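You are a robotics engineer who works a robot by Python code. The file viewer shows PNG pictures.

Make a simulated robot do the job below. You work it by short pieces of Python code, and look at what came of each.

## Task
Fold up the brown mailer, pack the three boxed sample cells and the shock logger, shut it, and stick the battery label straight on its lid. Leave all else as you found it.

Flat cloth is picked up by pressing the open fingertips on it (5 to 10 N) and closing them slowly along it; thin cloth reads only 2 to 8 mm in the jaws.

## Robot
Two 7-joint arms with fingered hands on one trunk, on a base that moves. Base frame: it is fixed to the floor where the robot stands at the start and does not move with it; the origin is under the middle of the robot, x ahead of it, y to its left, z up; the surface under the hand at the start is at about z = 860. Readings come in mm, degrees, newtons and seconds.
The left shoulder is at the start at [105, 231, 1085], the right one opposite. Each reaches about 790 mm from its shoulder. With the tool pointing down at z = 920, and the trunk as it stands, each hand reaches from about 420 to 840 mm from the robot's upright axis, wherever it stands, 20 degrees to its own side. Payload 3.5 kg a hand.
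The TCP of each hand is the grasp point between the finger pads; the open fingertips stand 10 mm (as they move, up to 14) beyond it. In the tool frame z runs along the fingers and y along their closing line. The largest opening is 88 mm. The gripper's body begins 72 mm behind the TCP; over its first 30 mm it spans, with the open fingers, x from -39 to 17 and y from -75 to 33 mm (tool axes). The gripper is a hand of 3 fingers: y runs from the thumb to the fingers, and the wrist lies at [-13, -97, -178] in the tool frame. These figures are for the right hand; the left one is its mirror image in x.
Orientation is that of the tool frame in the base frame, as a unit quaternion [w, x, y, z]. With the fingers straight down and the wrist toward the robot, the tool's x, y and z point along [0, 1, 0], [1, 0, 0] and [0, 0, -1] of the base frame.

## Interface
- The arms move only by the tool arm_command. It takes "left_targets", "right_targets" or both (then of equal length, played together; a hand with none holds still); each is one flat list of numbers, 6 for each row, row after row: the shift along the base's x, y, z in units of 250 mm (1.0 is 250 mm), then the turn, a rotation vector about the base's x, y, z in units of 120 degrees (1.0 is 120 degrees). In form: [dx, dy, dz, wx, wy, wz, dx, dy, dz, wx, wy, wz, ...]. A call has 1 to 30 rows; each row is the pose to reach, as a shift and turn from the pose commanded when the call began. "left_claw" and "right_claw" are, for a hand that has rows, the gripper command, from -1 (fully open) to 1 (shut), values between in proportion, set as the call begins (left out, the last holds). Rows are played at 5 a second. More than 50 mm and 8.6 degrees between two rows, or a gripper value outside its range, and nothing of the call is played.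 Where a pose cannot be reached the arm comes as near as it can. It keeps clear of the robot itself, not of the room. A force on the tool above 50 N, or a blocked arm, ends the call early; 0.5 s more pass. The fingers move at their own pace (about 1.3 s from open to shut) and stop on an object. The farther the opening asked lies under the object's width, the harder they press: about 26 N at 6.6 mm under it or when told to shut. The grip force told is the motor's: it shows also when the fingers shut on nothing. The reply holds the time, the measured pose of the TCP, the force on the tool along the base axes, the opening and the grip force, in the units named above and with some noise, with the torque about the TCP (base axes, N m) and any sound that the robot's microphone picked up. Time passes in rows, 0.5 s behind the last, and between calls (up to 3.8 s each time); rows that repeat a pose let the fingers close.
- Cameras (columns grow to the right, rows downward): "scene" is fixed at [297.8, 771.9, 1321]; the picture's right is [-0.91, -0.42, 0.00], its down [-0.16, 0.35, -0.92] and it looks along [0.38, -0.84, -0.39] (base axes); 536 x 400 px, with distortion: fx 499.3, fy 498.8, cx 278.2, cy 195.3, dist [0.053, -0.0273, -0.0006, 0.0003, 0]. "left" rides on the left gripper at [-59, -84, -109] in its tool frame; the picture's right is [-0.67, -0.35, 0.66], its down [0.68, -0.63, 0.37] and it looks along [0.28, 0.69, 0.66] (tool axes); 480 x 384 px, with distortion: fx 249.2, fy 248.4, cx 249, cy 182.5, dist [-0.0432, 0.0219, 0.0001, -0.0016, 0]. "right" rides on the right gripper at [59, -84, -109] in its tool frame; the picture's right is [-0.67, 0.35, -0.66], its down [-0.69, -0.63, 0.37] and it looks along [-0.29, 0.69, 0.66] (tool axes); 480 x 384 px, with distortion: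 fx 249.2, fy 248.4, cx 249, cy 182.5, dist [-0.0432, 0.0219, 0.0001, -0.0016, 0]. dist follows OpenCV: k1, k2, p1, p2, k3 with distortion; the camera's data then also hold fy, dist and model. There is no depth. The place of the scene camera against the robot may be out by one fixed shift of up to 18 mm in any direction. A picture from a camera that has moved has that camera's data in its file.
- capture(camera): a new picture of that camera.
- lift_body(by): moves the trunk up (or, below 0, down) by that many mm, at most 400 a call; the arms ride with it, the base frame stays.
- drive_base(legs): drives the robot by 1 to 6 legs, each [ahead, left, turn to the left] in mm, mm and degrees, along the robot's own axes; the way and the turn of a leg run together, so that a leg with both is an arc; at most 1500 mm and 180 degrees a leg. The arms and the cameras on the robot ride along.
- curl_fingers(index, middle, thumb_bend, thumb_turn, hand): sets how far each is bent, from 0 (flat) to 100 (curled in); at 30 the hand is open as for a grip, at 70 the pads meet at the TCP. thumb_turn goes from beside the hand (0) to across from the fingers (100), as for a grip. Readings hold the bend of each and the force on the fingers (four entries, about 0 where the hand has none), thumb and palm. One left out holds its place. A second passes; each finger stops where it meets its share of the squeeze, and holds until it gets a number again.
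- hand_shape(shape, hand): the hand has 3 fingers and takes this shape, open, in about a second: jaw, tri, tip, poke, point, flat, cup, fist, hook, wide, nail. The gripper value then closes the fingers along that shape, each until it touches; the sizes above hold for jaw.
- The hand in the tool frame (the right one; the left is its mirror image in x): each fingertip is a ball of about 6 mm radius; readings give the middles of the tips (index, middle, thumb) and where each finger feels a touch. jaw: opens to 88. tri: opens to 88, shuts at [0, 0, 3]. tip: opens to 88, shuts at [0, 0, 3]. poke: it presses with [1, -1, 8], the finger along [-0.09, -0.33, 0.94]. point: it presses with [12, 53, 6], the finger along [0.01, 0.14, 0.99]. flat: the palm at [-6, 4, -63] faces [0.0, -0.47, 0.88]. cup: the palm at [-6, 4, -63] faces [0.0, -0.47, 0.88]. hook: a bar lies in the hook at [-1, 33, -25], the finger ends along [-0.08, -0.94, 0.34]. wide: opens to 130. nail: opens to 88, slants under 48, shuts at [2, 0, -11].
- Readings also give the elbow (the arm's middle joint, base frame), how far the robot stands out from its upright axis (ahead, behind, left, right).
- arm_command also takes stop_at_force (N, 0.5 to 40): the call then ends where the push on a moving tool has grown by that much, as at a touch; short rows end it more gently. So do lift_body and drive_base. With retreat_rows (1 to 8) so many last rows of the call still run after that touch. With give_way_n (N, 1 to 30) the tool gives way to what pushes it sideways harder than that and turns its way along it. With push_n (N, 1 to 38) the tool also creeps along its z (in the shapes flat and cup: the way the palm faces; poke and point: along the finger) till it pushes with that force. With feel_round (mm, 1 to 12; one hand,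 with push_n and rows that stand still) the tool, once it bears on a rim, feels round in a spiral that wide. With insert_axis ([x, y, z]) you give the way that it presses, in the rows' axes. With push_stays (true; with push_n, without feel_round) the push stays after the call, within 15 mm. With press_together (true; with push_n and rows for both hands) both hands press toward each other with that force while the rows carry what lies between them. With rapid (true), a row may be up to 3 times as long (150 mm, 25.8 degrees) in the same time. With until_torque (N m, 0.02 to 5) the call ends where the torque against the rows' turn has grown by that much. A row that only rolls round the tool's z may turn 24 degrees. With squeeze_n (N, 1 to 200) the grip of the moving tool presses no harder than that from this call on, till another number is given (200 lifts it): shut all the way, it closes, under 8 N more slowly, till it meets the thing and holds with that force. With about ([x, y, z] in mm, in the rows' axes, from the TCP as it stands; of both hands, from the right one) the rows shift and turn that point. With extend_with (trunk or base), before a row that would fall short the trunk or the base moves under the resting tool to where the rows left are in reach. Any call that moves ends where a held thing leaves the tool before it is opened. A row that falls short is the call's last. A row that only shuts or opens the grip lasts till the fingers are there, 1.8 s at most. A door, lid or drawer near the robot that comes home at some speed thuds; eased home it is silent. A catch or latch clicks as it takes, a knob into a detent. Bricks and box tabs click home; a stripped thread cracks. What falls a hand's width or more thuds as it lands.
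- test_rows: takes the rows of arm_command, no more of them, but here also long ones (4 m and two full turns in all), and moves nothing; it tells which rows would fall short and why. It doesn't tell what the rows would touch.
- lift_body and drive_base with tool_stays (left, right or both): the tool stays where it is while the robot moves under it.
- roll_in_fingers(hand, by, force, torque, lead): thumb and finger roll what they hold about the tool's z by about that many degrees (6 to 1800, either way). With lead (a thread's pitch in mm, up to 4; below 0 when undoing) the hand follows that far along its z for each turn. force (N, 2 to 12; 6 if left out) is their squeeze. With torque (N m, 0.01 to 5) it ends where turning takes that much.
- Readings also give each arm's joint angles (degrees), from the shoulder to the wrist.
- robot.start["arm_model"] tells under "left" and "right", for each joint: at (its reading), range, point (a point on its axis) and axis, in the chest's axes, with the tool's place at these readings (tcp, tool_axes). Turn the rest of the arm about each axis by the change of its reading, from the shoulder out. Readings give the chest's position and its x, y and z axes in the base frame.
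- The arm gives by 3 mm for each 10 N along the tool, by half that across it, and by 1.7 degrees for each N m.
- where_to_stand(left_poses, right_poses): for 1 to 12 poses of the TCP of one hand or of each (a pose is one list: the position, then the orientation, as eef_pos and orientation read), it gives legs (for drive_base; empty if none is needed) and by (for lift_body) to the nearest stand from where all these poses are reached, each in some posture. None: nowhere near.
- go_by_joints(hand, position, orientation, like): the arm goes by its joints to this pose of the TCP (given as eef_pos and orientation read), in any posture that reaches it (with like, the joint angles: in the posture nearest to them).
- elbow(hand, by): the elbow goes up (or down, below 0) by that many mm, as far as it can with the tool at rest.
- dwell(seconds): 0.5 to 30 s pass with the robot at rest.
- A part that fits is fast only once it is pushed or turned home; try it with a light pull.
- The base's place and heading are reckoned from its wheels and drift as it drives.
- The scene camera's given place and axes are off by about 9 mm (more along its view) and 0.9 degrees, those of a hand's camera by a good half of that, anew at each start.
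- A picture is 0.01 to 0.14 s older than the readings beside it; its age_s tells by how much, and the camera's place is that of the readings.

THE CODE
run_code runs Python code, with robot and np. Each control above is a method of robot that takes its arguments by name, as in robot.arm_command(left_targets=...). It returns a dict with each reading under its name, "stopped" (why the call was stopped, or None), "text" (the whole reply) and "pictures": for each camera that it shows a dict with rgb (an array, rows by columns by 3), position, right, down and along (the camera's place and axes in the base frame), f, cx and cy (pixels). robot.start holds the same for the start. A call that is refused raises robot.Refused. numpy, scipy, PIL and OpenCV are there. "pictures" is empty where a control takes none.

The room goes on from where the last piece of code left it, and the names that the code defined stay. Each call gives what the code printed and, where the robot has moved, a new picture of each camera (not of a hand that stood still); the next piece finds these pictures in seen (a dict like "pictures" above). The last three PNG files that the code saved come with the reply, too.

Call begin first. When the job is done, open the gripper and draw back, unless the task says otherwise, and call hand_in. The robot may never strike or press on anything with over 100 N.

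Request:
begin()

```text
The code runs in /workdir/runs/start0.
time: 0.0
left_eef_pos: [466.8, -7.1, 1074.4]
left_orientation: [-0.001, 0.707, 0.708, 0.0]
left_contact_force: [0.5, 0.6, 0.3]
left_torque: [0.03, -0.03, 0.03]
left_opening: 87.8
left_gripper_force: 0.0
left_shape: jaw
left_bend: [30.0, 30.0, 30.0, 97.0]
left_finger forces: [0.0, 0.1, 0.0, 0.0, 0.1, 0.0]
left_fingertips: [[-5.3, 48.5, 2.4], [9.1, 49.2, 2.6], [0.5, -50.2, 1.3]]
left_joint angles: [127.8, 45.9, -72.3, 109.9, 121.5, -114.7, 130.1]
left_elbow: [360.0, 295.9, 1232.0]
right_eef_pos: [356.3, -432.8, 1027.4]
right_orientation: [0.0, 0.706, 0.708, -0.001]
right_contact_force: [-0.2, -0.1, 0.0]
right_torque: [0.01, 0.01, -0.02]
right_opening: 87.5
right_gripper_force: 0.1
right_shape: jaw
right_bend: [30.0, 30.0, 30.0, 97.0]
right_finger forces: [0.1, 0.1, 0.0, 0.1, 0.1, 0.0]
right_fingertips: [[4.9, 49.6, 2.3], [-9.2, 49.4, 3.3], [0.6, -49.4, 0.1]]
right_joint angles: [-38.0, 81.8, 80.7, 127.7, 123.8, -96.0, 53.6]
right_elbow: [13.6, -537.5, 1084.6]
trunk travel left (down, up): [-150.0, 305.0]
robot x, y, heading: [1.0, 0.0, 0.2]
stands out: [531.0, 234.0, 344.0, 604.0]
chest position: [46.3, -1.1, 1066.3]
chest axes: [[0.9696, 0.0004, -0.2446], [0.0, 1.0, 0.0015], [0.2446, -0.0015, 0.9696]]
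at 0 s; pictures: scene, right, left
```

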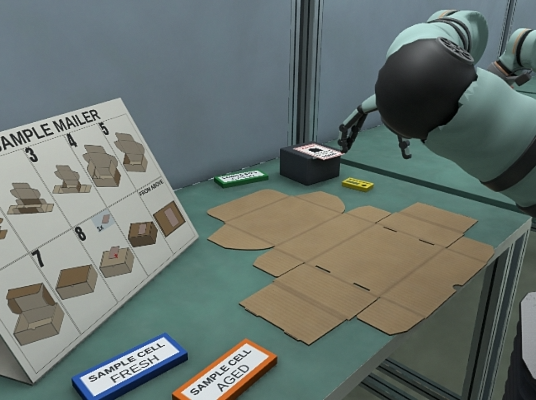

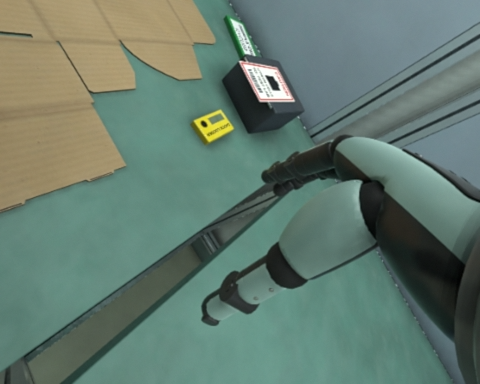

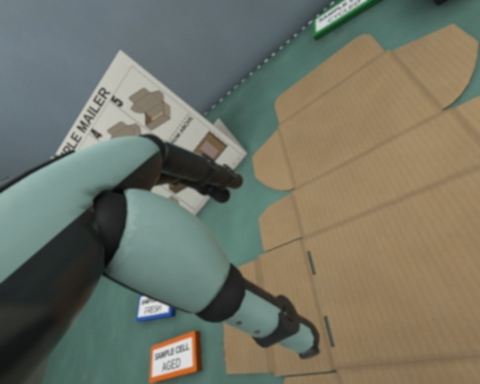

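```python
import numpy as np, cv2, os, json
from PIL import Image
print(robot.start.keys())
P=robot.start['pictures']
for k,v in P.items():
    print(k,{a:(b if a!='rgb' else b.shape) for a,b in v.items()})
def save(img,name,scale=2,crop=None):
    if crop is not None:
        x0,y0,x1,y1=crop; img=img[y0:y1,x0:x1]
    im=Image.fromarray(np.ascontiguousarray(img)).resize((int(img.shape[1]*scale),int(img.shape[0]*scale)),Image.LANCZOS)
    im.save(name)
save(P['scene']['rgb'],'s.png',3)
save(P['scene']['rgb'],'s2.png',4,(0,90,210,390))
print(robot.start['arm_model'])
print(os.getcwd())
```

```text
dict_keys(['stopped', 'text', 'time', 'left_eef_pos', 'left_orientation', 'left_contact_force', 'left_torque', 'left_opening', 'left_gripper_force', 'left_shape', 'left_bend', 'left_finger forces', 'left_fingertips', 'left_joint angles', 'left_elbow', 'right_eef_pos', 'right_orientation', 'right_contact_force', 'right_torque', 'right_opening', 'right_gripper_force', 'right_shape', 'right_bend', 'right_finger forces', 'right_fingertips', 'right_joint angles', 'right_elbow', 'trunk travel left (down, up)', 'robot x, y, heading', 'stands out', 'chest position', 'chest axes', 'pictures', 'arm_model'])
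scene {'position': array([ 297.8,  771.9, 1321. ]), 'right': array([-0.9098, -0.4151,  0.    ]), 'down': array([-0.1614,  0.3537, -0.9213]), 'along': array([ 0.3825, -0.8382, -0.3888]), 'f': 499.3, 'cx': 278.2, 'cy': 195.3, 'fy': 498.8, 'dist': array([ 0.053 , -0.0273, -0.0006,  0.0003,  0.    ]), 'model': 'radial', 'age_s': 0.116, 'rgb': (400, 536, 3)}
right {'position': array([ 272.9, -374.4, 1137.7]), 'right': array([ 0.3512, -0.6687,  0.6553]), 'down': array([-0.6283, -0.6872, -0.3646]), 'along': array([ 0.6943, -0.2837, -0.6615]), 'f': 249.2, 'cx': 249.0, 'cy': 182.5, 'fy': 248.4, 'dist': array([-0.0432,  0.0219,  0.0001, -0.0016,  0.    ]), 'model': 'radial', 'age_s': 0.113, 'rgb': (384, 480, 3)}
left {'position': array([ 384.5,  -66.2, 1183.9]), 'right': array([-0.3492, -0.6685, -0.6566]), 'down': array([-0.6298,  0.6863, -0.3637]), 'along': array([ 0.6939,  0.2865, -0.6607]), 'f': 249.2, 'cx': 249.0, 'cy': 182.5, 'fy': 248.4, 'dist': array([-0.0432,  0.0219,  0.0001, -0.0016,  0.    ]), 'model': 'radial', 'age_s': 0.131, 'rgb': (384, 480, 3)}
{'left': {'at': [127.82, 45.9, -72.26, 109.92, 121.53, -114.74, 130.06], 'range': [[-66.0, 170.0], [-23.0, 147.0], [-147.0, 147.0], [2.0, 144.0], [-164.0, 164.0], [-164.0, 164.0], [-172.0, 172.0]], 'point': [[36.8, 174.6, 0.4], [52.4, 232.6, 31.0], [114.9, 259.7, 90.4], [265.5, 295.6, 236.3], [279.4, 203.2, 257.9], [265.3, 9.4, 260.6], [308.2, 9.3, 226.2]], 'axis': [[0.0005, -0.9558, -0.2941], [-0.6154, -0.2321, 0.7533], [-0.6911, -0.3007, -0.6573], [0.7017, -0.0608, -0.7099], [0.0723, 0.9973, -0.0139], [-0.8048, 0.557, -0.2052], [-0.78, 0.0015, 0.6258]], 'slides': [False, False, False, False, False, False, False], 'tcp': [403.0, -3.7, 112.1], 'tool_axes': [[0.0002, 1.0, -0.0022], [0.9692, 0.0004, 0.2463], [0.2463, -0.0022,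 -0.9692]]}, 'right': {'at': [-37.95, 81.84, 80.68, 127.72, 123.85, -96.04, 53.63], 'range': [[-66.0, 170.0], [-23.0, 147.0], [-147.0, 147.0], [2.0, 144.0], [-164.0, 164.0], [-164.0, 164.0], [-172.0, 172.0]], 'point': [[36.6, -171.4, 0.9], [24.4, -237.5, 5.0], [0.6, -324.5, 0.0], [-35.5, -534.0, 8.8], [33.9, -522.3, 74.0], [168.9, -442.3, 188.7], [211.8, -442.3, 154.3]], 'axis': [[-0.0012, -0.9549, 0.2969], [-0.7901, 0.1829, 0.585], [-0.2635, -0.9631, -0.0547], [-0.69, 0.1485, 0.7084], [0.6944, 0.4118, 0.5901], [0.8269, -0.5122, 0.232], [0.7796, -0.0015, -0.6263]], 'slides': [False, False, False, False, False, False, False], 'tcp': [306.5, -430.0, 40.1], 'tool_axes': [[-0.0007, 1.0, -0.0032], [0.9693, 0.0014, 0.2457], [0.2457, -0.003, -0.9693]]}}
/workdir/runs/start0
at 0 s; pictures: s.png, s2.png
```

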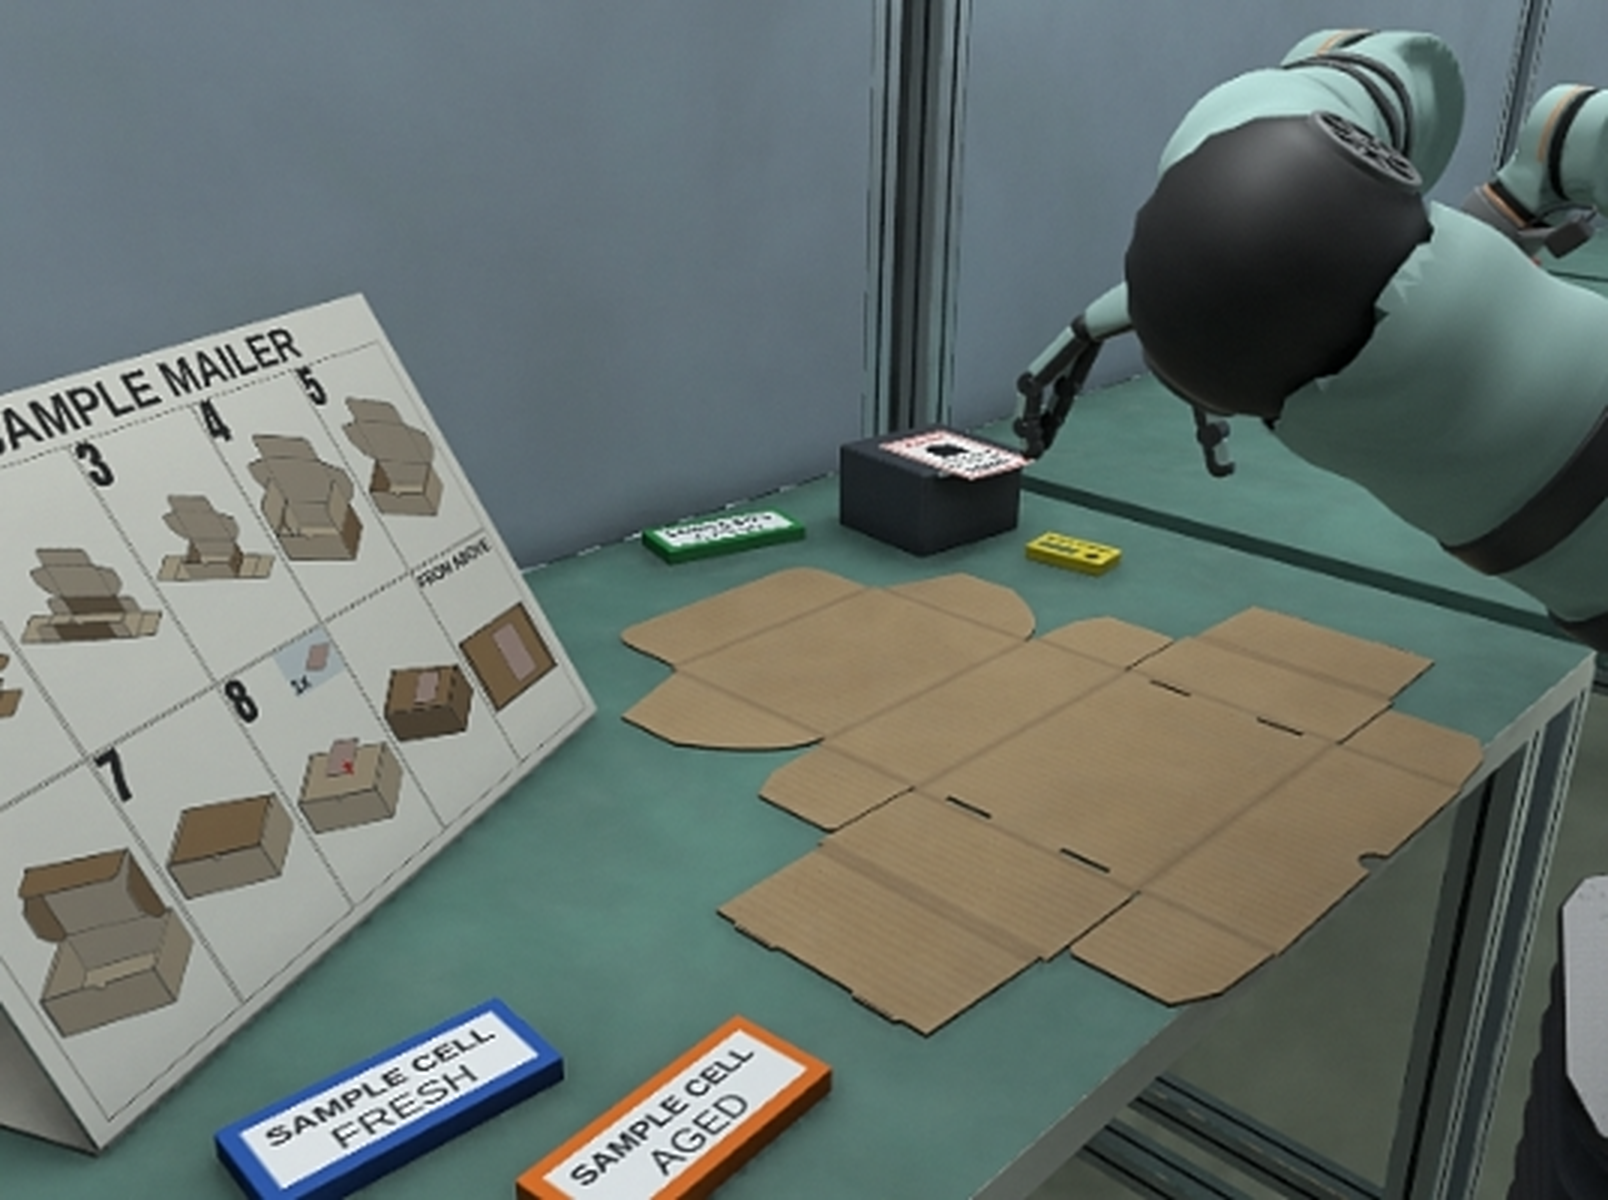

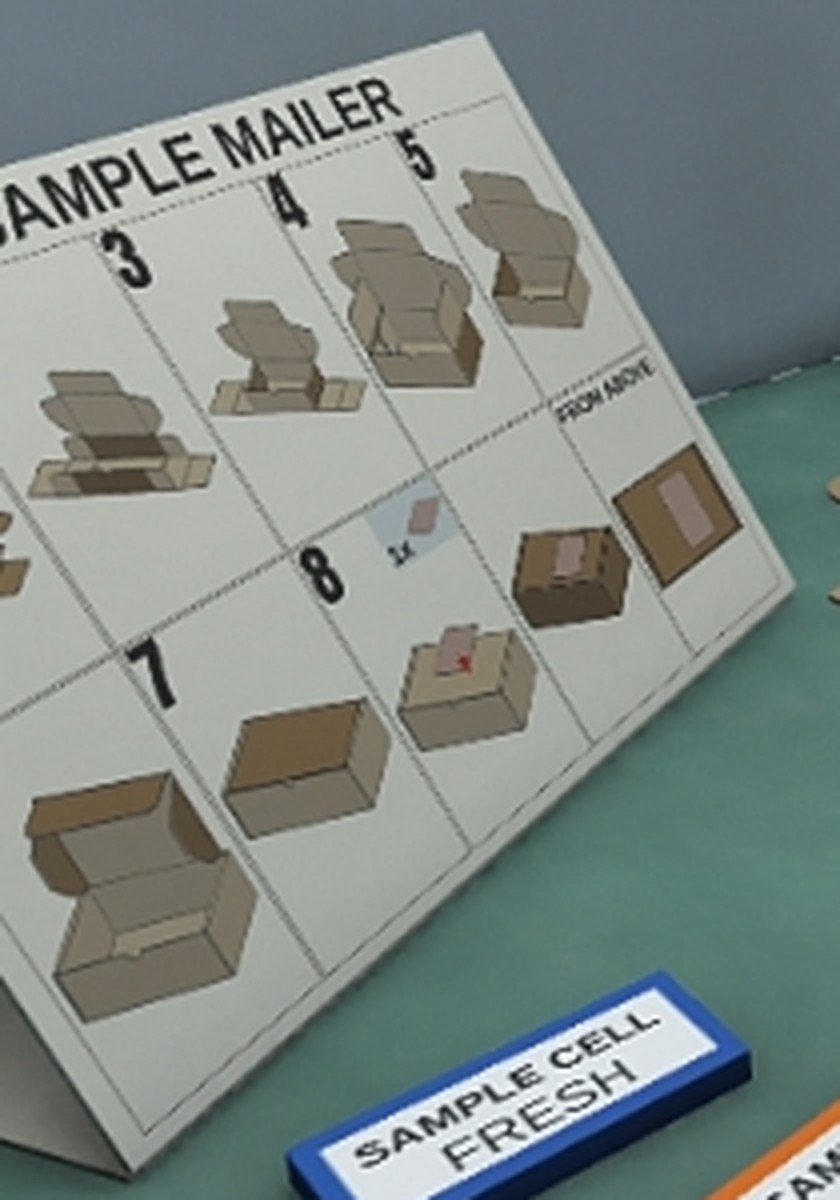

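```python
from scipy.spatial.transform import Rotation as Rot
from PIL import ImageDraw
def Kd(c):
    return np.array([[c['f'],0,c['cx']],[0,c['fy'],c['cy']],[0,0,1.]]),np.array(c['dist'],float)
def camR(c):
    M=np.array([c['right'],c['down'],c['along']],float)
    U,S,Vt=np.linalg.svd(M); return U@Vt
def proj(c,P):
    P=np.asarray(P,float); sh=P.shape[:-1]
    q=(P.reshape(-1,3)-c['position'])@camR(c).T
    z=np.maximum(q[:,2],1e-6)
    x=q[:,0]/z;y=q[:,1]/z
    k1,k2,p1,p2,k3=c['dist']; r2=x*x+y*y
    rad=1+k1*r2+k2*r2**2+k3*r2**3
    xd=x*rad+2*p1*x*y+p2*(r2+2*x*x); yd=y*rad+p1*(r2+2*y*y)+2*p2*x*y
    uv=np.stack([c['f']*xd+c['cx'],c['fy']*yd+c['cy']],-1)
    uv[(q[:,2]<1)|(r2>(2.2 if c['f']<300 else 0.8))]=-1e4
    return uv.reshape(sh+(2,))
def ray(c,uv):
    K,d=Kd(c)
    p=cv2.undistortPointsIter(np.array(uv,float).reshape(-1,1,2),K,d,None,None,(3,50,1e-9)).reshape(-1,2)
    v=np.c_[p,np.ones(len(p))]@camR(c)
    return v/np.linalg.norm(v,axis=1,keepdims=True)
def bp(c,uv,z):
    v=ray(c,uv); t=(z-c['position'][2])/v[:,2]
    return c['position']+v*t[:,None]
def tri(obs):
    A=np.zeros((3,3));b=np.zeros(3)
    for c,uv in obs:
        v=ray(c,[uv])[0];M=np.eye(3)-np.outer(v,v);A+=M;b+=M@c['position']
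    p=np.linalg.solve(A,b)
    return p,[np.round(proj(c,p)-uv,1) for c,uv in obs]
def ortho(c,z,xr,yr,s=2,name=None,grid=50):
    # image: up = +x, left = +y
    xs=np.arange(xr[1],xr[0],-1/s); ys=np.arange(yr[1],yr[0],-1/s)
    X,Y=np.meshgrid(xs,ys,indexing='ij')
    uv=proj(c,np.stack([X,Y,np.full_like(X,z)],-1)).astype(np.float32)
    im=cv2.remap(c['rgb'],uv[...,0],uv[...,1],cv2.INTER_CUBIC)
    if name:
        I=Image.fromarray(im);D=ImageDraw.Draw(I,'RGBA')
        if grid:
            for x in np.arange(np.ceil(xr[0]/grid)*grid,xr[1],grid):
                r=(xr[1]-x)*s;D.line([(0,r),(I.width,r)],fill=(255,255,0,70));D.text((2,r),'%d'%x,fill=(255,255,0,255))
            for y in np.arange(np.ceil(yr[0]/grid)*grid,yr[1],grid):
                r=(yr[1]-y)*s;D.line([(r,0),(r,I.height)],fill=(255,255,0,70));D.text((r+2,2),'%d'%y,fill=(255,255,0,255))
        I.save(name)
    return im
ortho(P['scene'],862,(200,900),(-550,550),1.4,'o1.png')
ortho(P['left'],862,(200,900),(-550,550),1.4,'o2.png')
ortho(P['right'],862,(200,900),(-650,450),1.4,'o3.png');
```

```text
at 0 s; pictures: o1.png, o2.png, o3.png
```

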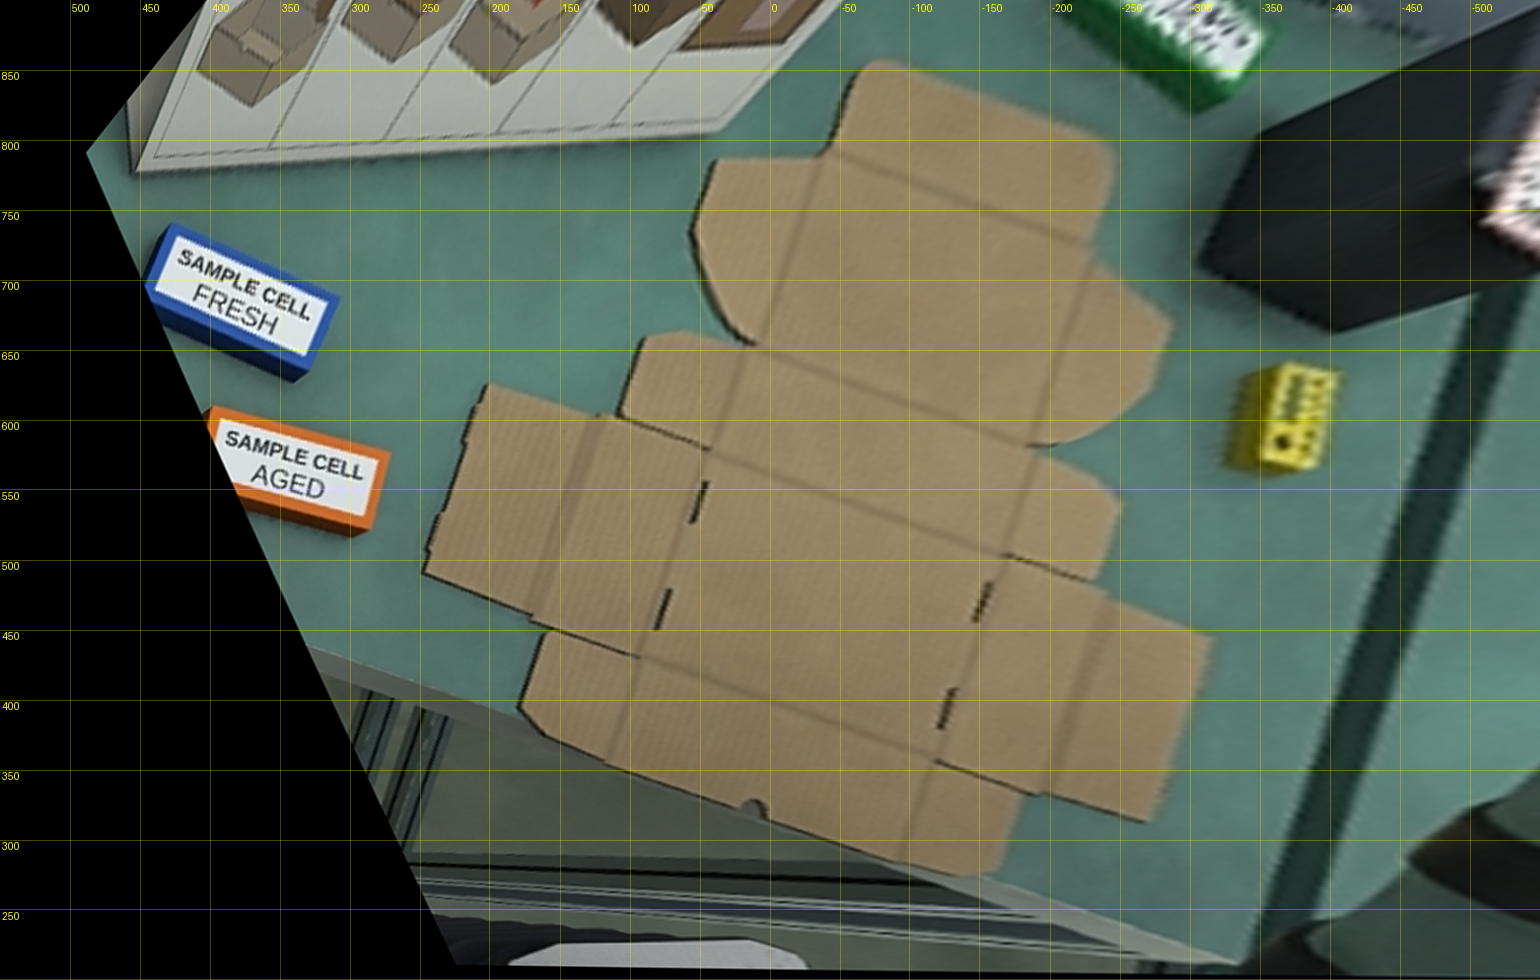

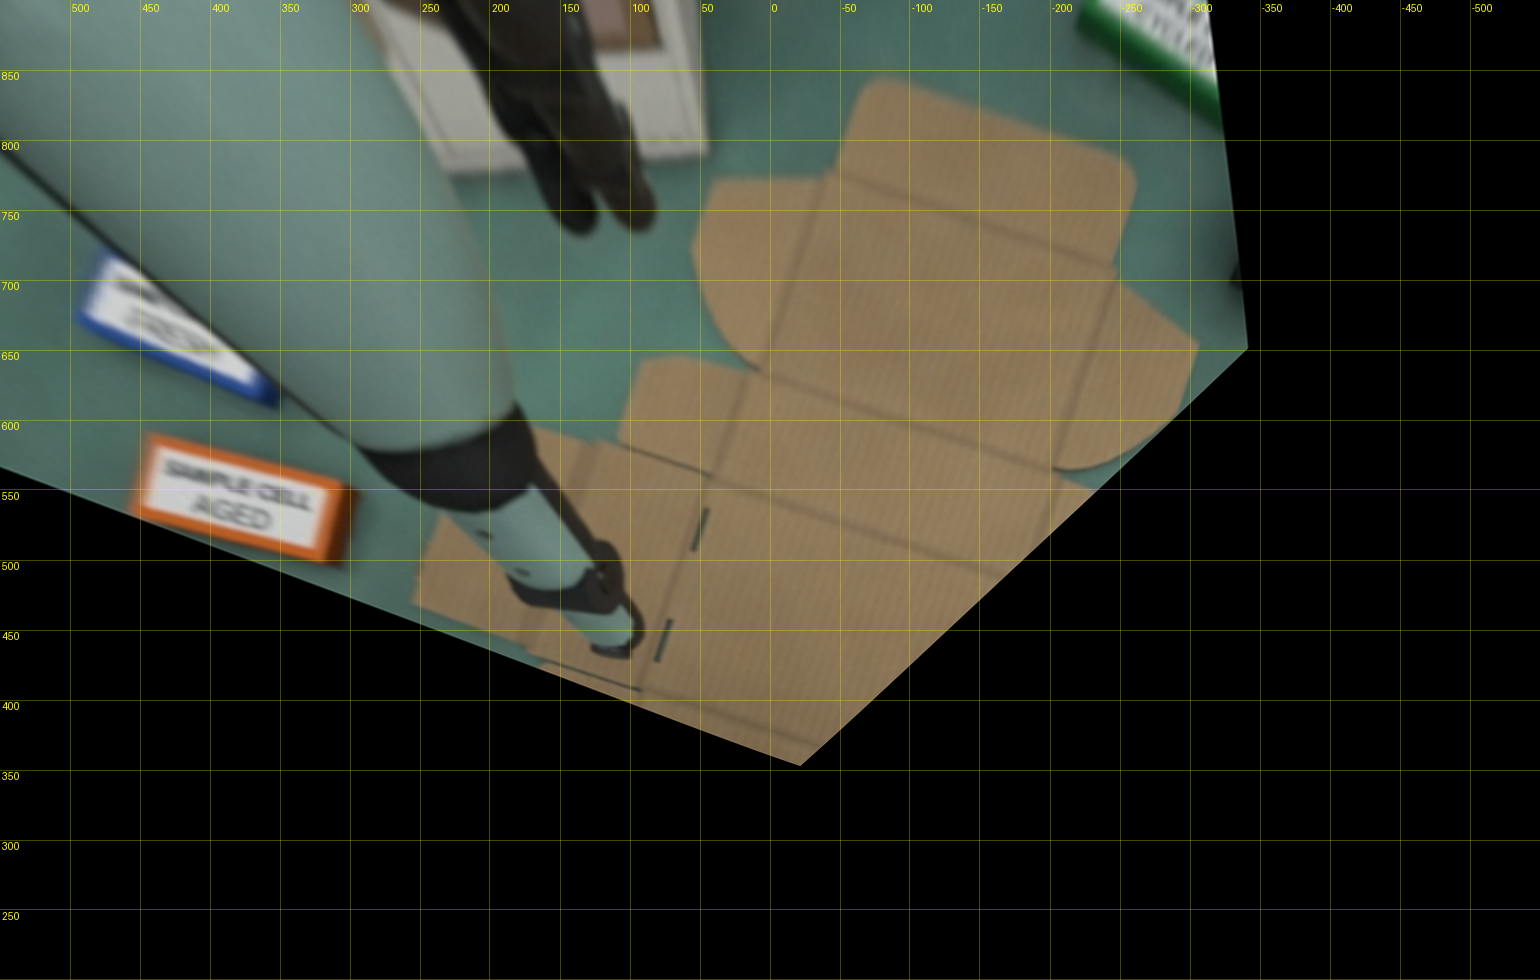

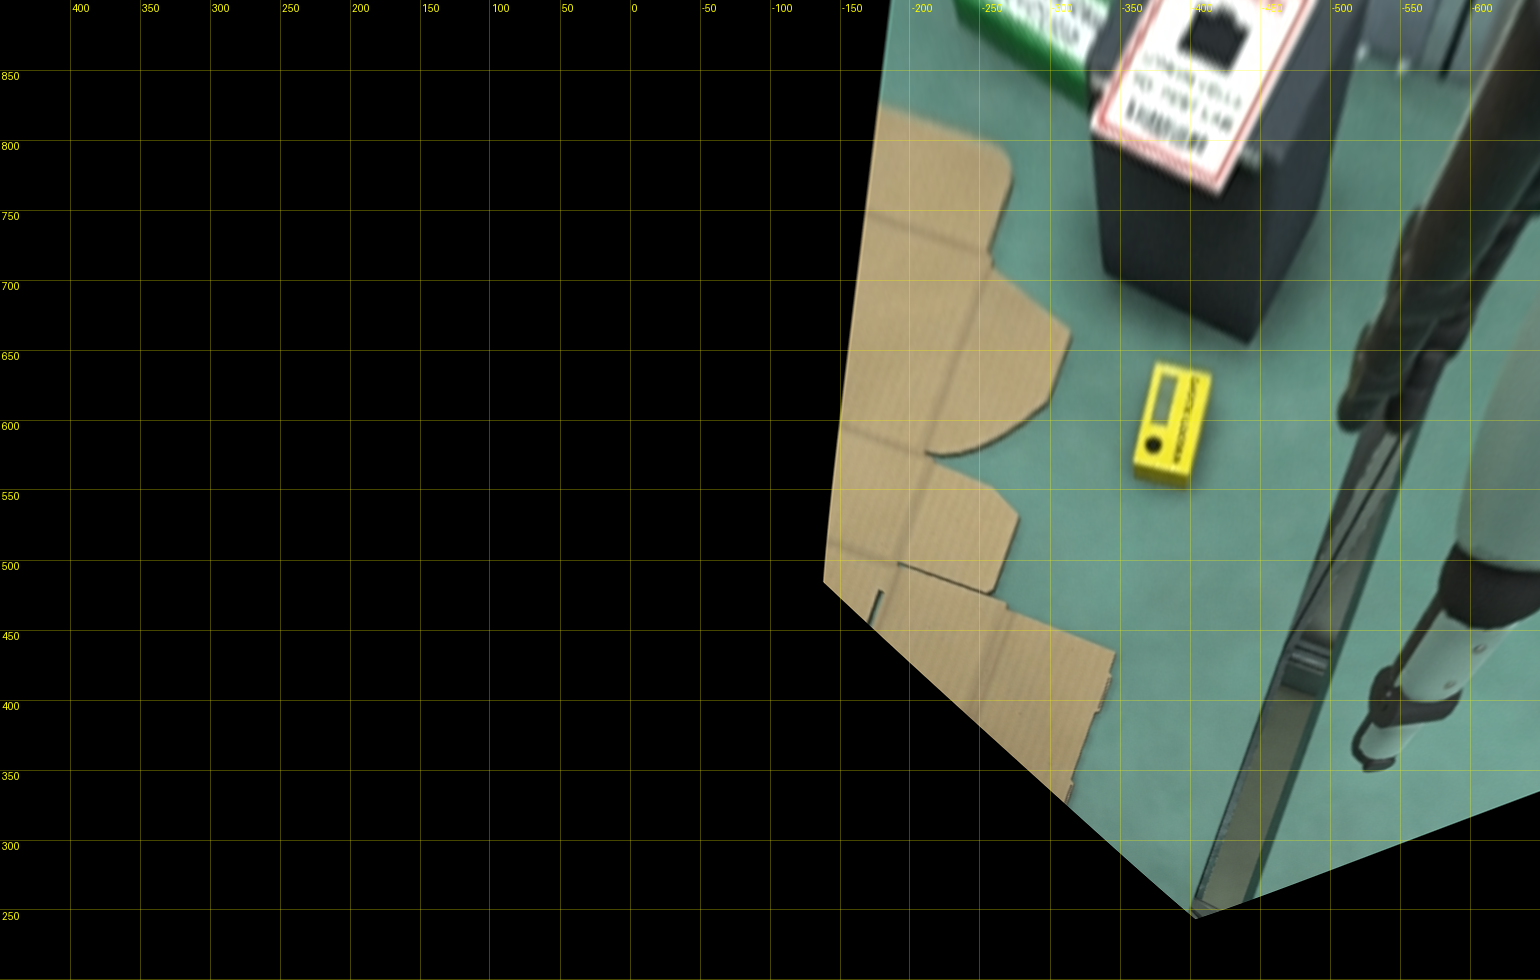

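```python
S={'last':robot.start}
def q2R(q): return Rot.from_quat([q[1],q[2],q[3],q[0]]).as_matrix()
def R2q(R):
    q=Rot.from_matrix(R).as_quat(); return [float(q[3]),float(q[0]),float(q[1]),float(q[2])]
def Rx(a): return Rot.from_euler('x',a,degrees=True).as_matrix()
def Ry(a): return Rot.from_euler('y',a,degrees=True).as_matrix()
def Rz(a): return Rot.from_euler('z',a,degrees=True).as_matrix()
DOWN=np.array([[0,1,0],[1,0,0],[0,0,-1.]]).T
def meas(h,r=None):
    r=r or S['last']; return np.array(r[h+'_eef_pos'],float),q2R(r[h+'_orientation'])
CMD={h:meas(h) for h in('left','right')}
def upd(r):
    S['last']=r; return r
def sync(*hs):
    for h in (hs or ('left','right')): CMD[h]=meas(h)
def brief(r=None,hs=('left','right')):
    r=r or S['last']
    print('t',r['time'],'stopped:',r['stopped'])
    for h in hs:
        print(' ',h,np.round(r[h+'_eef_pos'],1),'F',r[h+'_contact_force'],'open',r[h+'_opening'],'ff',r[h+'_finger forces'],'J',np.round(r[h+'_joint angles']).astype(int).tolist())
    for l in r['text'].split('\n'):
        k=l.split(':')[0]
        if not(k.startswith('left_') or k.startswith('right_') or k in('time','trunk travel left (down, up)','robot x, y, heading','stands out','chest position','chest axes')) and l.strip(): print('  >>',l)
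def interp(a,b,n):
    rv=Rot.from_matrix(b[1]@a[1].T).as_rotvec()
    return [(a[0]+(b[0]-a[0])*t,Rot.from_rotvec(rv*t).as_matrix()@a[1]) for t in np.linspace(0,1,n+1)[1:]]
def nsteps(a,b,v,w):
    return max(1,int(np.ceil(max(np.linalg.norm(b[0]-a[0])/v,np.degrees(Rot.from_matrix(b[1]@a[1].T).magnitude())/w)-1e-6)))
def rows(h,poses,base=None):
    p0,R0=base or CMD[h]; o=[]
    for p,R in poses:
        o+=list((p-p0)/250)+list(np.degrees(Rot.from_matrix(R@R0.T).as_rotvec())/120)
    return [float(x) for x in o]
def test(h,poses):
    r=robot.test_rows(**{h+'_targets':rows(h,poses)}); return r
CAMT={'left':(np.array([-59,-84,-109.]),),'right':(np.array([59,-84,-109.]),)}
for h in('left','right'):
    p,R=meas(h,robot.start);c=P[h]
    CAMT[h]=(R.T@(c['position']-p),R.T@camR(c).T)
    print(h,CAMT[h])
r=test('left',[(np.array([560,230,1120.]),Rz(-15)@Ry(-20)@DOWN)])
print(r['text'])
```

```text
left (array([ -58.82875976,  -82.53808877, -109.46684853]), array([[-0.66892535,  0.68669031,  0.28459671],
       [-0.34923711, -0.62831211,  0.69516713],
       [ 0.65618009,  0.36562318,  0.66011164]]))
right (array([  58.4799269 ,  -83.39066821, -110.26470245]), array([[-0.67065092, -0.68495428, -0.28471913],
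       [ 0.34835379, -0.6297042 ,  0.69435025],
       [-0.654887  ,  0.36648364,  0.66091811]]))
every row is in reach
left fingertips at the last pose, as now bent (base frame): [[603.0, 214.0, 1137.0], [608.0, 227.0, 1136.0], [514.0, 243.0, 1104.0]]
at 0 s; pictures: scene
```

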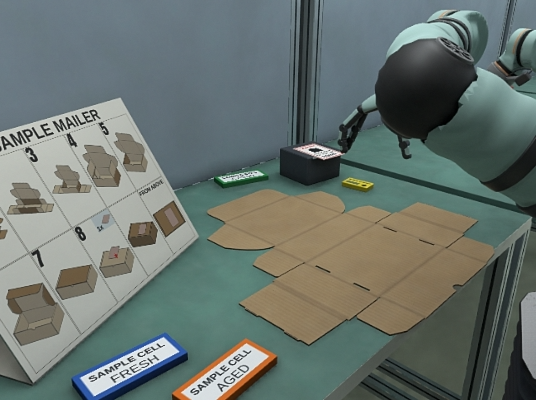

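```python
def play(L=None,R=None,lc=None,rc=None,**kw):
    """play lists of absolute poses; chunks of 30"""
    n=max(len(L or []),len(R or []))
    if L: L=list(L)+[L[-1]]*(n-len(L))
    if R: R=list(R)+[R[-1]]*(n-len(R))
    for i in range(0,n,30):
        a=dict(kw)
        if L:
            a['left_targets']=rows('left',L[i:i+30])
            if lc is not None:a['left_claw']=float(lc)
        if R:
            a['right_targets']=rows('right',R[i:i+30])
            if rc is not None:a['right_claw']=float(rc)
        r=upd(robot.arm_command(**a))
        for h,X in(('left',L),('right',R)):
            if X:
                tgt=X[i:i+30][-1]
                if r['stopped'] or 'push_n' in kw or 'give_way_n' in kw: CMD[h]=meas(h)
                else:
                    CMD[h]=tgt
                    m=meas(h); e=np.linalg.norm(m[0]-tgt[0]); ea=np.degrees(Rot.from_matrix(m[1]@tgt[1].T).magnitude())
                    if e>5 or ea>3: print('!!',h,'off by',np.round(m[0]-tgt[0],1),round(ea,1))
        if r['stopped']:
            print('STOPPED',r['stopped']); break
    return r
def path(h,wps,v=30,w=7,start=None):
    cur=start or CMD[h]; o=[]
    for p,R in wps:
        b=(np.array(p,float) if p is not None else cur[0],R if R is not None else cur[1])
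        o+=interp(cur,b,nsteps(cur,b,v,w)); cur=b
    return o
def go(h,p=None,R=None,v=30,w=7,c=None,**kw):
    X=path(h,[(p,R)],v,w)
    return play(L=X,lc=c,**kw) if h=='left' else play(R=X,rc=c,**kw)
def cap(c): return upd(robot.capture(camera=c))['pictures'][c]
r=go('left',[560,200,1120],Rz(-15)@Ry(-20)@DOWN)
brief(r)
r=upd(robot.hand_shape(shape='fist',hand='left'));brief(r)
c=cap('left');save(c['rgb'],'a.png',3)
```

```text
t 2.7 stopped: None
  left [ 560.1  200.8 1121.3] F [0.5, -0.8, -0.5] open 87.8 ff [0.0, 0.1, 0.0, 0.0, 0.1, 0.1] J [94, 82, -44, 117, 97, -84, 72]
  right [ 355.8 -433.4 1028. ] F [0.9, 0.0, 0.9] open 87.6 ff [0.1, 0.1, 0.0, 0.0, 0.0, 0.1] J [-38, 82, 81, 128, 124, -96, 54]
  >> left joints allow a turn about the tool's z of: [100.0, -70.0]
t 4.3 stopped: None
  left [ 560.2  200.6 1121.2] F [-0.3, 0.4, 0.0] open 0.1 ff [0.0, 0.0, 0.1, 0.0, 0.1, 0.0] J [94, 82, -44, 117, 97, -84, 72]
  right [ 355.8 -433.5 1027.9] F [0.1, -0.8, -0.2] open 87.6 ff [0.1, 0.0, 0.1, 0.0, 0.0, 0.0] J [-38, 82, 81, 128, 124, -96, 54]
at 4 s; pictures: scene, left, a.png
```

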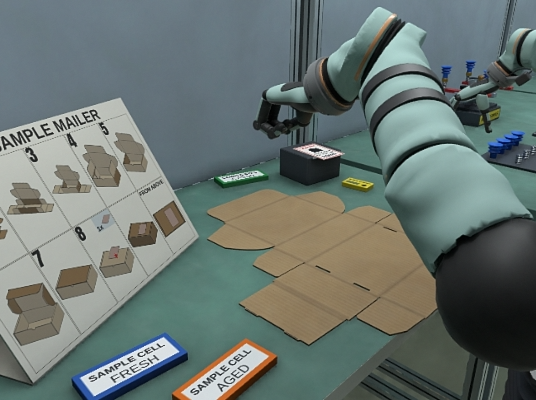

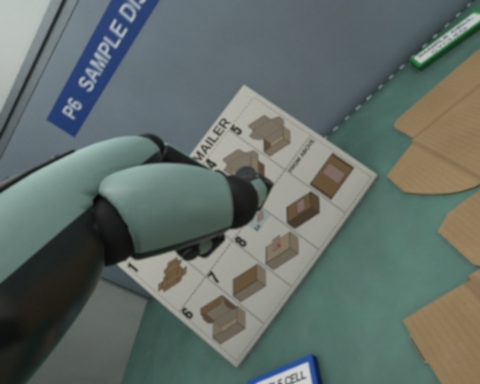

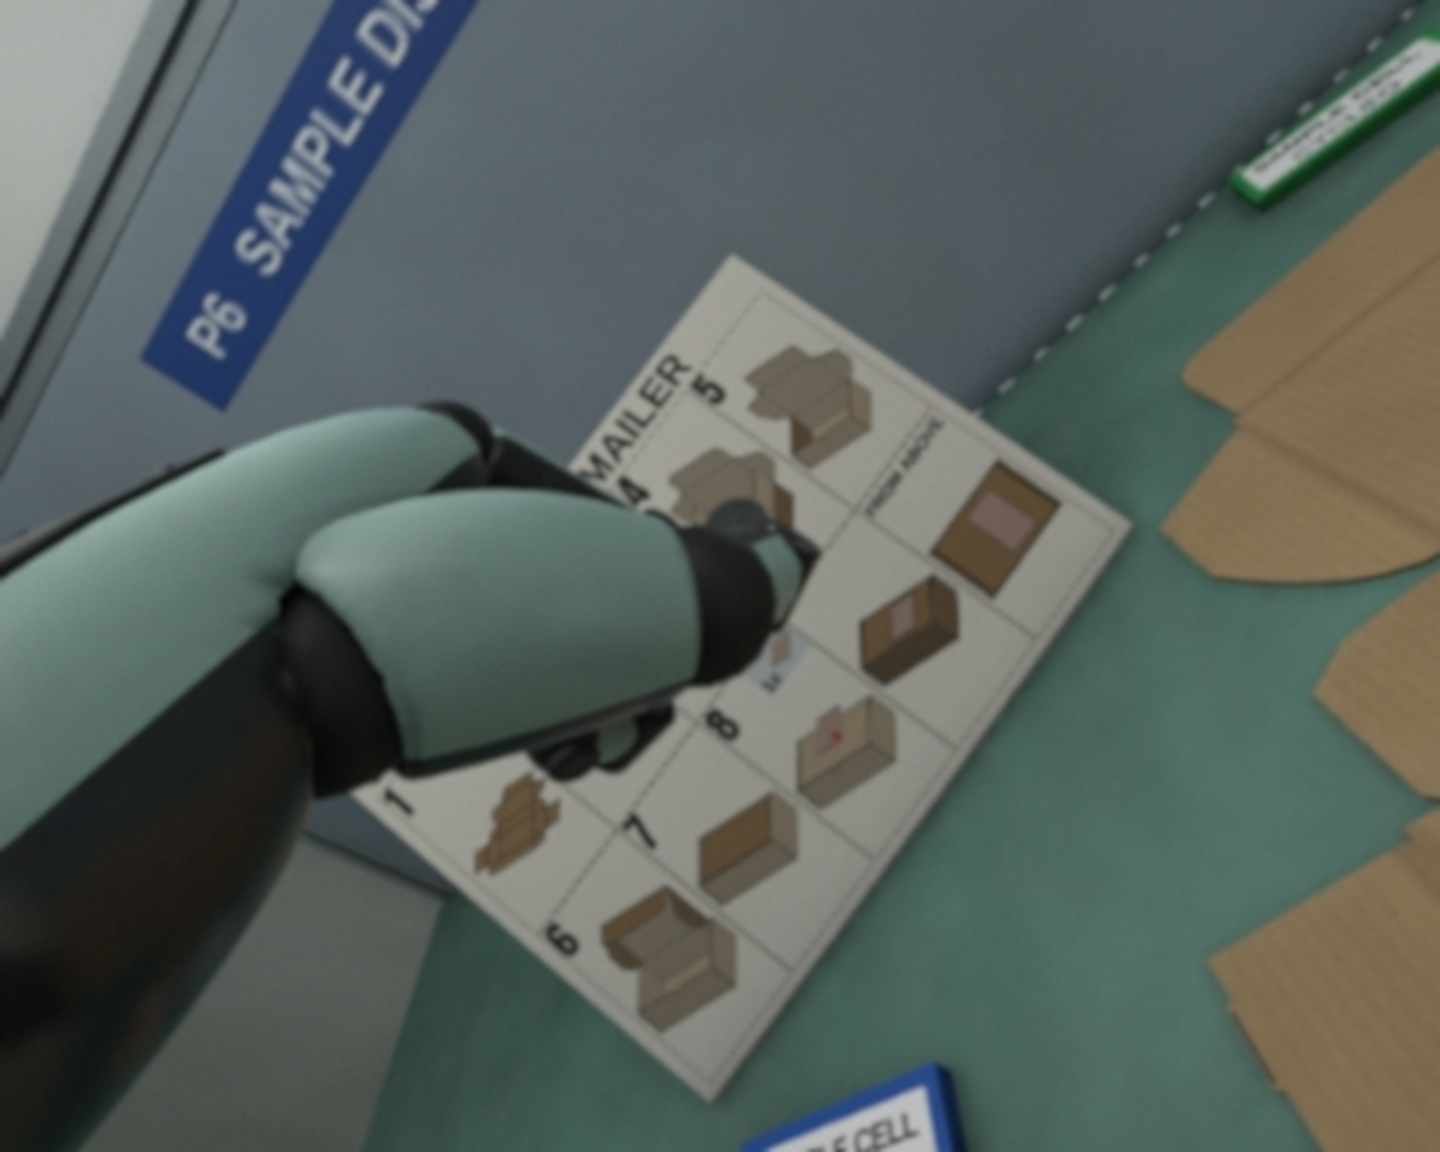

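```python
r=go('left',[640,370,1090],Rz(-15)@Ry(-20)@DOWN)
brief(r,('left',))
c=cap('left');cs=cap('scene')
save(c['rgb'],'a.png',2)
```

```text
t 6.3 stopped: None
  left [ 637.8  371.1 1092.4] F [0.8, -0.1, 0.3] open 0.1 ff [0.0, 0.0, 0.0, 0.0, 0.0, 0.0] J [77, 88, -37, 89, 107, -64, 27]
  >> left joints allow a turn about the tool's z of: [80.0, -110.0]
at 6 s; pictures: scene, left, a.png
```

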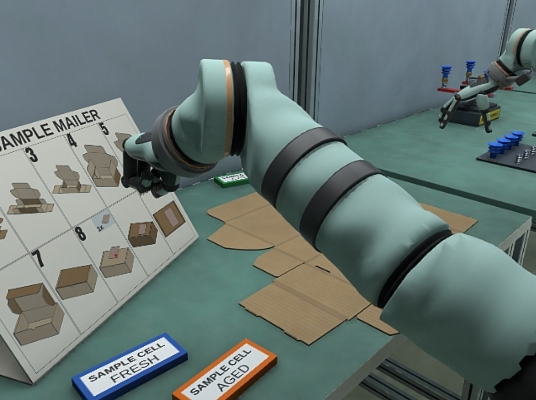

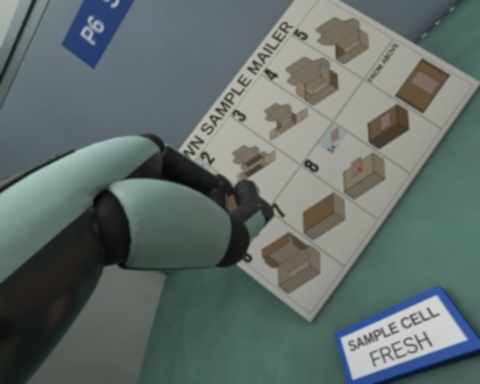

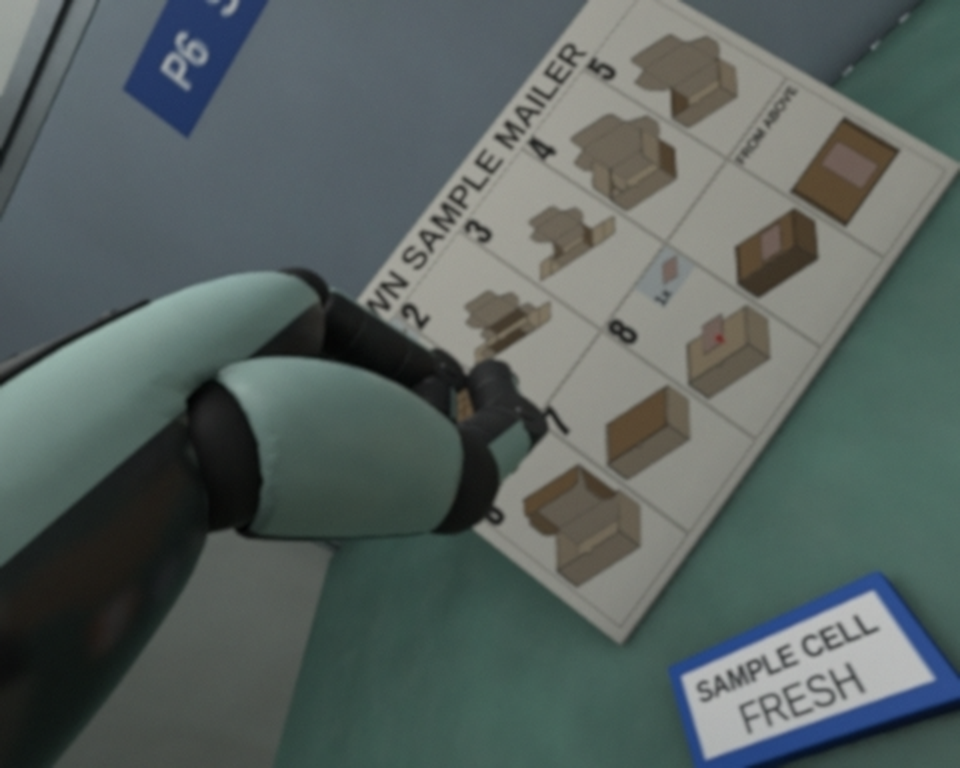

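```python
r=go('left',[420,400,1150],DOWN)
brief(r,('left',))
X=path('left',[([300,470,1150],Rz(60)@DOWN),([150,520,1150],Rz(130)@DOWN)])
print(test('left',X[-30:])['text'])
```

```text
t 8.4 stopped: None
  left [ 417.5  401.6 1150.4] F [-0.1, 0.4, 0.4] open 0.1 ff [0.0, 0.0, 0.1, 0.1, 0.1, 0.1] J [85, 120, -36, 111, 140, -98, 55]
  >> left joints allow a turn about the tool's z of: [40.0, -30.0]
left hand would fall short: row 14, 15, 16, 17, 18, 19 (row 14: joint 2, 5 at its end (1 is at the shoulder); short by 12.0 mm and 5.0 degrees; another posture of the arm reaches the last pose; with extend_with the robot looks for a place from which the rows are in reach)
left fingertips at the last pose, as now bent (base frame): [[156.0, 520.0, 1200.0], [146.0, 512.0, 1201.0], [153.0, 544.0, 1168.0]]
at 8 s; pictures: scene, left
```

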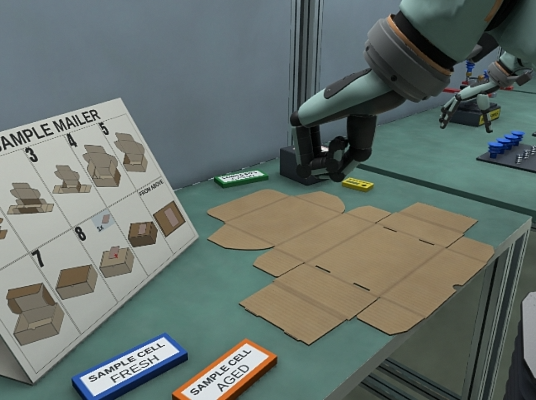

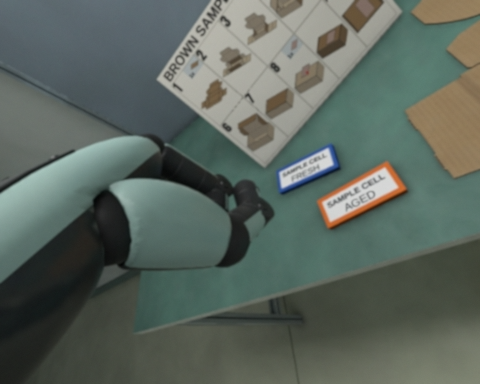

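```python
X=path('left',[([330,430,1050],Rz(45)@Ry(45)@DOWN)])
t=test('left',X[-30:])['text'];print(t)
if 'every row' in t:
    r=play(L=X);brief(r,('left',));print(r['left_elbow'])
```

```text
left hand would fall short: row 8, 9 (row 8: joint 5 at its end (1 is at the shoulder); short by 10.0 mm and 5.0 degrees; another posture of the arm reaches the last pose; with extend_with the robot looks for a place from which the rows are in reach)
left fingertips at the last pose, as now bent (base frame): [[354.0, 450.0, 1089.0], [346.0, 459.0, 1090.0], [357.0, 435.0, 1052.0]]
at 8 s; pictures: scene
```

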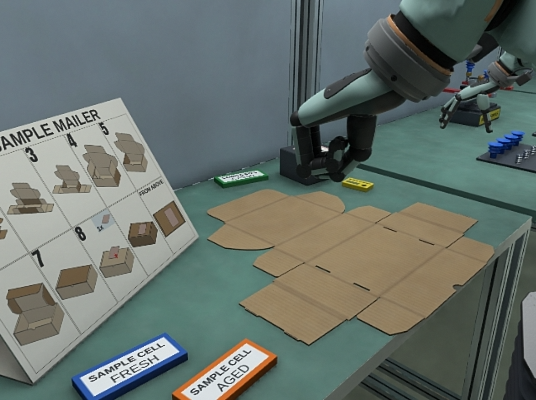

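```python
AM=robot.start['arm_model']
from scipy.optimize import least_squares
def chest(r=None):
    r=r or S['last']; return np.array(r['chest position'],float),np.array(r['chest axes'],float).T
def fk(h,q,ch=None,full=False):
    m=AM[h];ch=ch or chest()
    R=np.eye(3);t=np.zeros(3);pts=[]
    for i in range(7):
        a=np.array(m['axis'][i]);a=a/np.linalg.norm(a);p=np.array(m['point'][i])
        pts.append(R@p+t)
        Ri=cv2.Rodrigues(a*np.radians(q[i]-m['at'][i]))[0]
        t=R@(p-Ri@p)+t;R=R@Ri
    p=R@np.array(m['tcp'])+t;Rt=R@np.array(m['tool_axes']).T
    o=(ch[1]@p+ch[0],ch[1]@Rt)
    if full: return o+([ch[1]@x+ch[0] for x in pts],)
    return o
def ik(h,p,R,q0=None,ch=None,wreg=0.02):
    rg=np.array(AM[h]['range']);q0=np.array(q0 if q0 is not None else S['last'][h+'_joint angles'],float)
    q0=np.clip(q0,rg[:,0]+2,rg[:,1]-2)
    def f(q):
        a,b=fk(h,q,ch)
        return np.r_[a-p,200*cv2.Rodrigues(b@R.T)[0].ravel(),wreg*(q-q0)]
    s=least_squares(f,q0,bounds=(rg[:,0]+1,rg[:,1]-1),max_nfev=60)
    return s.x,np.linalg.norm(s.fun[:6])
print(fk('left',S['last']['left_joint angles'],full=True),S['last']['left_elbow'],chest())
X=path('left',[([400,400,1080],Rz(35)@Ry(35)@DOWN)])
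t=test('left',X[-30:])['text'];print(t)
if 'every row' in t:
    r=play(L=X);brief(r,('left',));print(r['left_elbow'])
```

```text
(array([ 415.28619936,  403.57106473, 1153.44670496]), array([[ 1.46251950e-04,  1.00004382e+00,  4.46110602e-03],
       [ 9.99996430e-01, -2.71169031e-05, -3.49050369e-03],
       [-3.46584009e-03,  4.46229737e-03, -1.00004011e+00]]), [array([  80.32486,  174.79992, 1060.42852]), array([ 103.65755552,  236.87858716, 1072.50199001]), array([  90.68587831,  320.55020505, 1104.12233866]), array([  83.45898644,  512.81626686, 1194.88778468]), array([ 161.40218181,  498.47165847, 1248.90029078]), array([ 317.60793306,  416.91457664, 1330.84117668]), array([ 350.91553935,  416.77113469, 1287.08446515])]) [86.3, 510.8, 1197.7] (array([4.4500e+01, 2.0000e-01, 1.0689e+03]), array([[ 9.704e-01,  1.000e-04,  2.417e-01],
       [ 0.000e+00,  1.000e+00, -2.000e-04],
       [-2.417e-01,  2.000e-04,  9.704e-01]]))
every row is in reach
left fingertips at the last pose, as now bent (base frame): [[421.0, 411.0, 1124.0], [414.0, 422.0, 1125.0], [427.0, 400.0, 1086.0]]
t 10.4 stopped: None
  left [ 397.6  400.6 1082. ] F [-0.1, -0.1, -0.8] open 0.1 ff [0.1, 0.1, 0.0, 0.1, 0.0, 0.1] J [109, 107, -69, 103, 164, -139, 113]
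  >> left joints allow a turn about the tool's z of: [30.0, 0.0]
[155.9, 516.1, 1177.3]
at 10 s; pictures: scene, left
```

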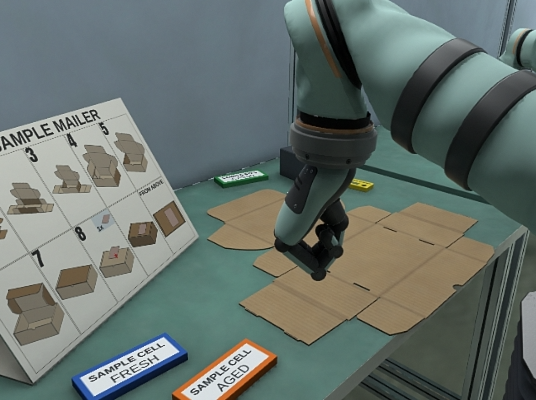

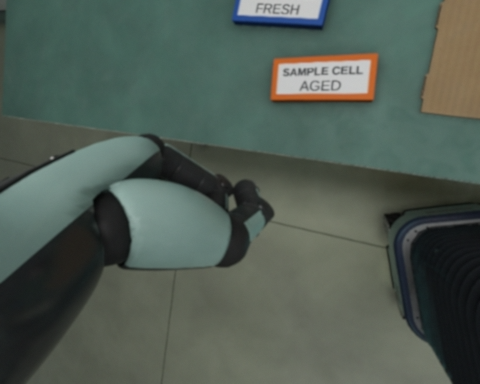

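```python
r=go('left',[480,220,1120],DOWN)
r=go('right',[420,-300,1100],DOWN)
brief(r)
r=upd(robot.drive_base(legs=[[-90,146,0],[0,0,-18.9]]));brief(r);print(r['robot x, y, heading'],r['stands out']);sync()
```

```text
t 14.2 stopped: None
  left [ 479.3  222.  1121. ] F [0.4, -0.5, 0.2] open 0.1 ff [0.0, 0.1, 0.1, 0.0, 0.1, 0.0] J [115, 86, -59, 119, 127, -111, 98]
  right [ 419.  -300.3 1099.6] F [-0.1, 0.7, 0.6] open 87.6 ff [0.0, 0.0, 0.1, 0.0, 0.0, 0.0] J [-35, 112, 86, 122, 129, -99, 80]
  >> right joints allow a turn about the tool's z of: [80.0, -60.0]
t 16.9 stopped: None
  left [ 435.3  197.4 1121.1] F [0.3, 0.2, -0.8] open 0.1 ff [0.1, 0.0, 0.0, 0.0, 0.0, 0.1] J [115, 86, -59, 119, 127, -111, 98]
  right [ 206.8 -275.8 1099.4] F [0.5, -0.5, 1.2] open 87.6 ff [0.0, 0.0, 0.0, 0.1, 0.0, 0.1] J [-35, 112, 86, 122, 128, -99, 80]
[-91.8, 148.7, -19.3] [515.0, 253.0, 534.0, 583.0]
at 17 s; pictures: scene, right, left
```

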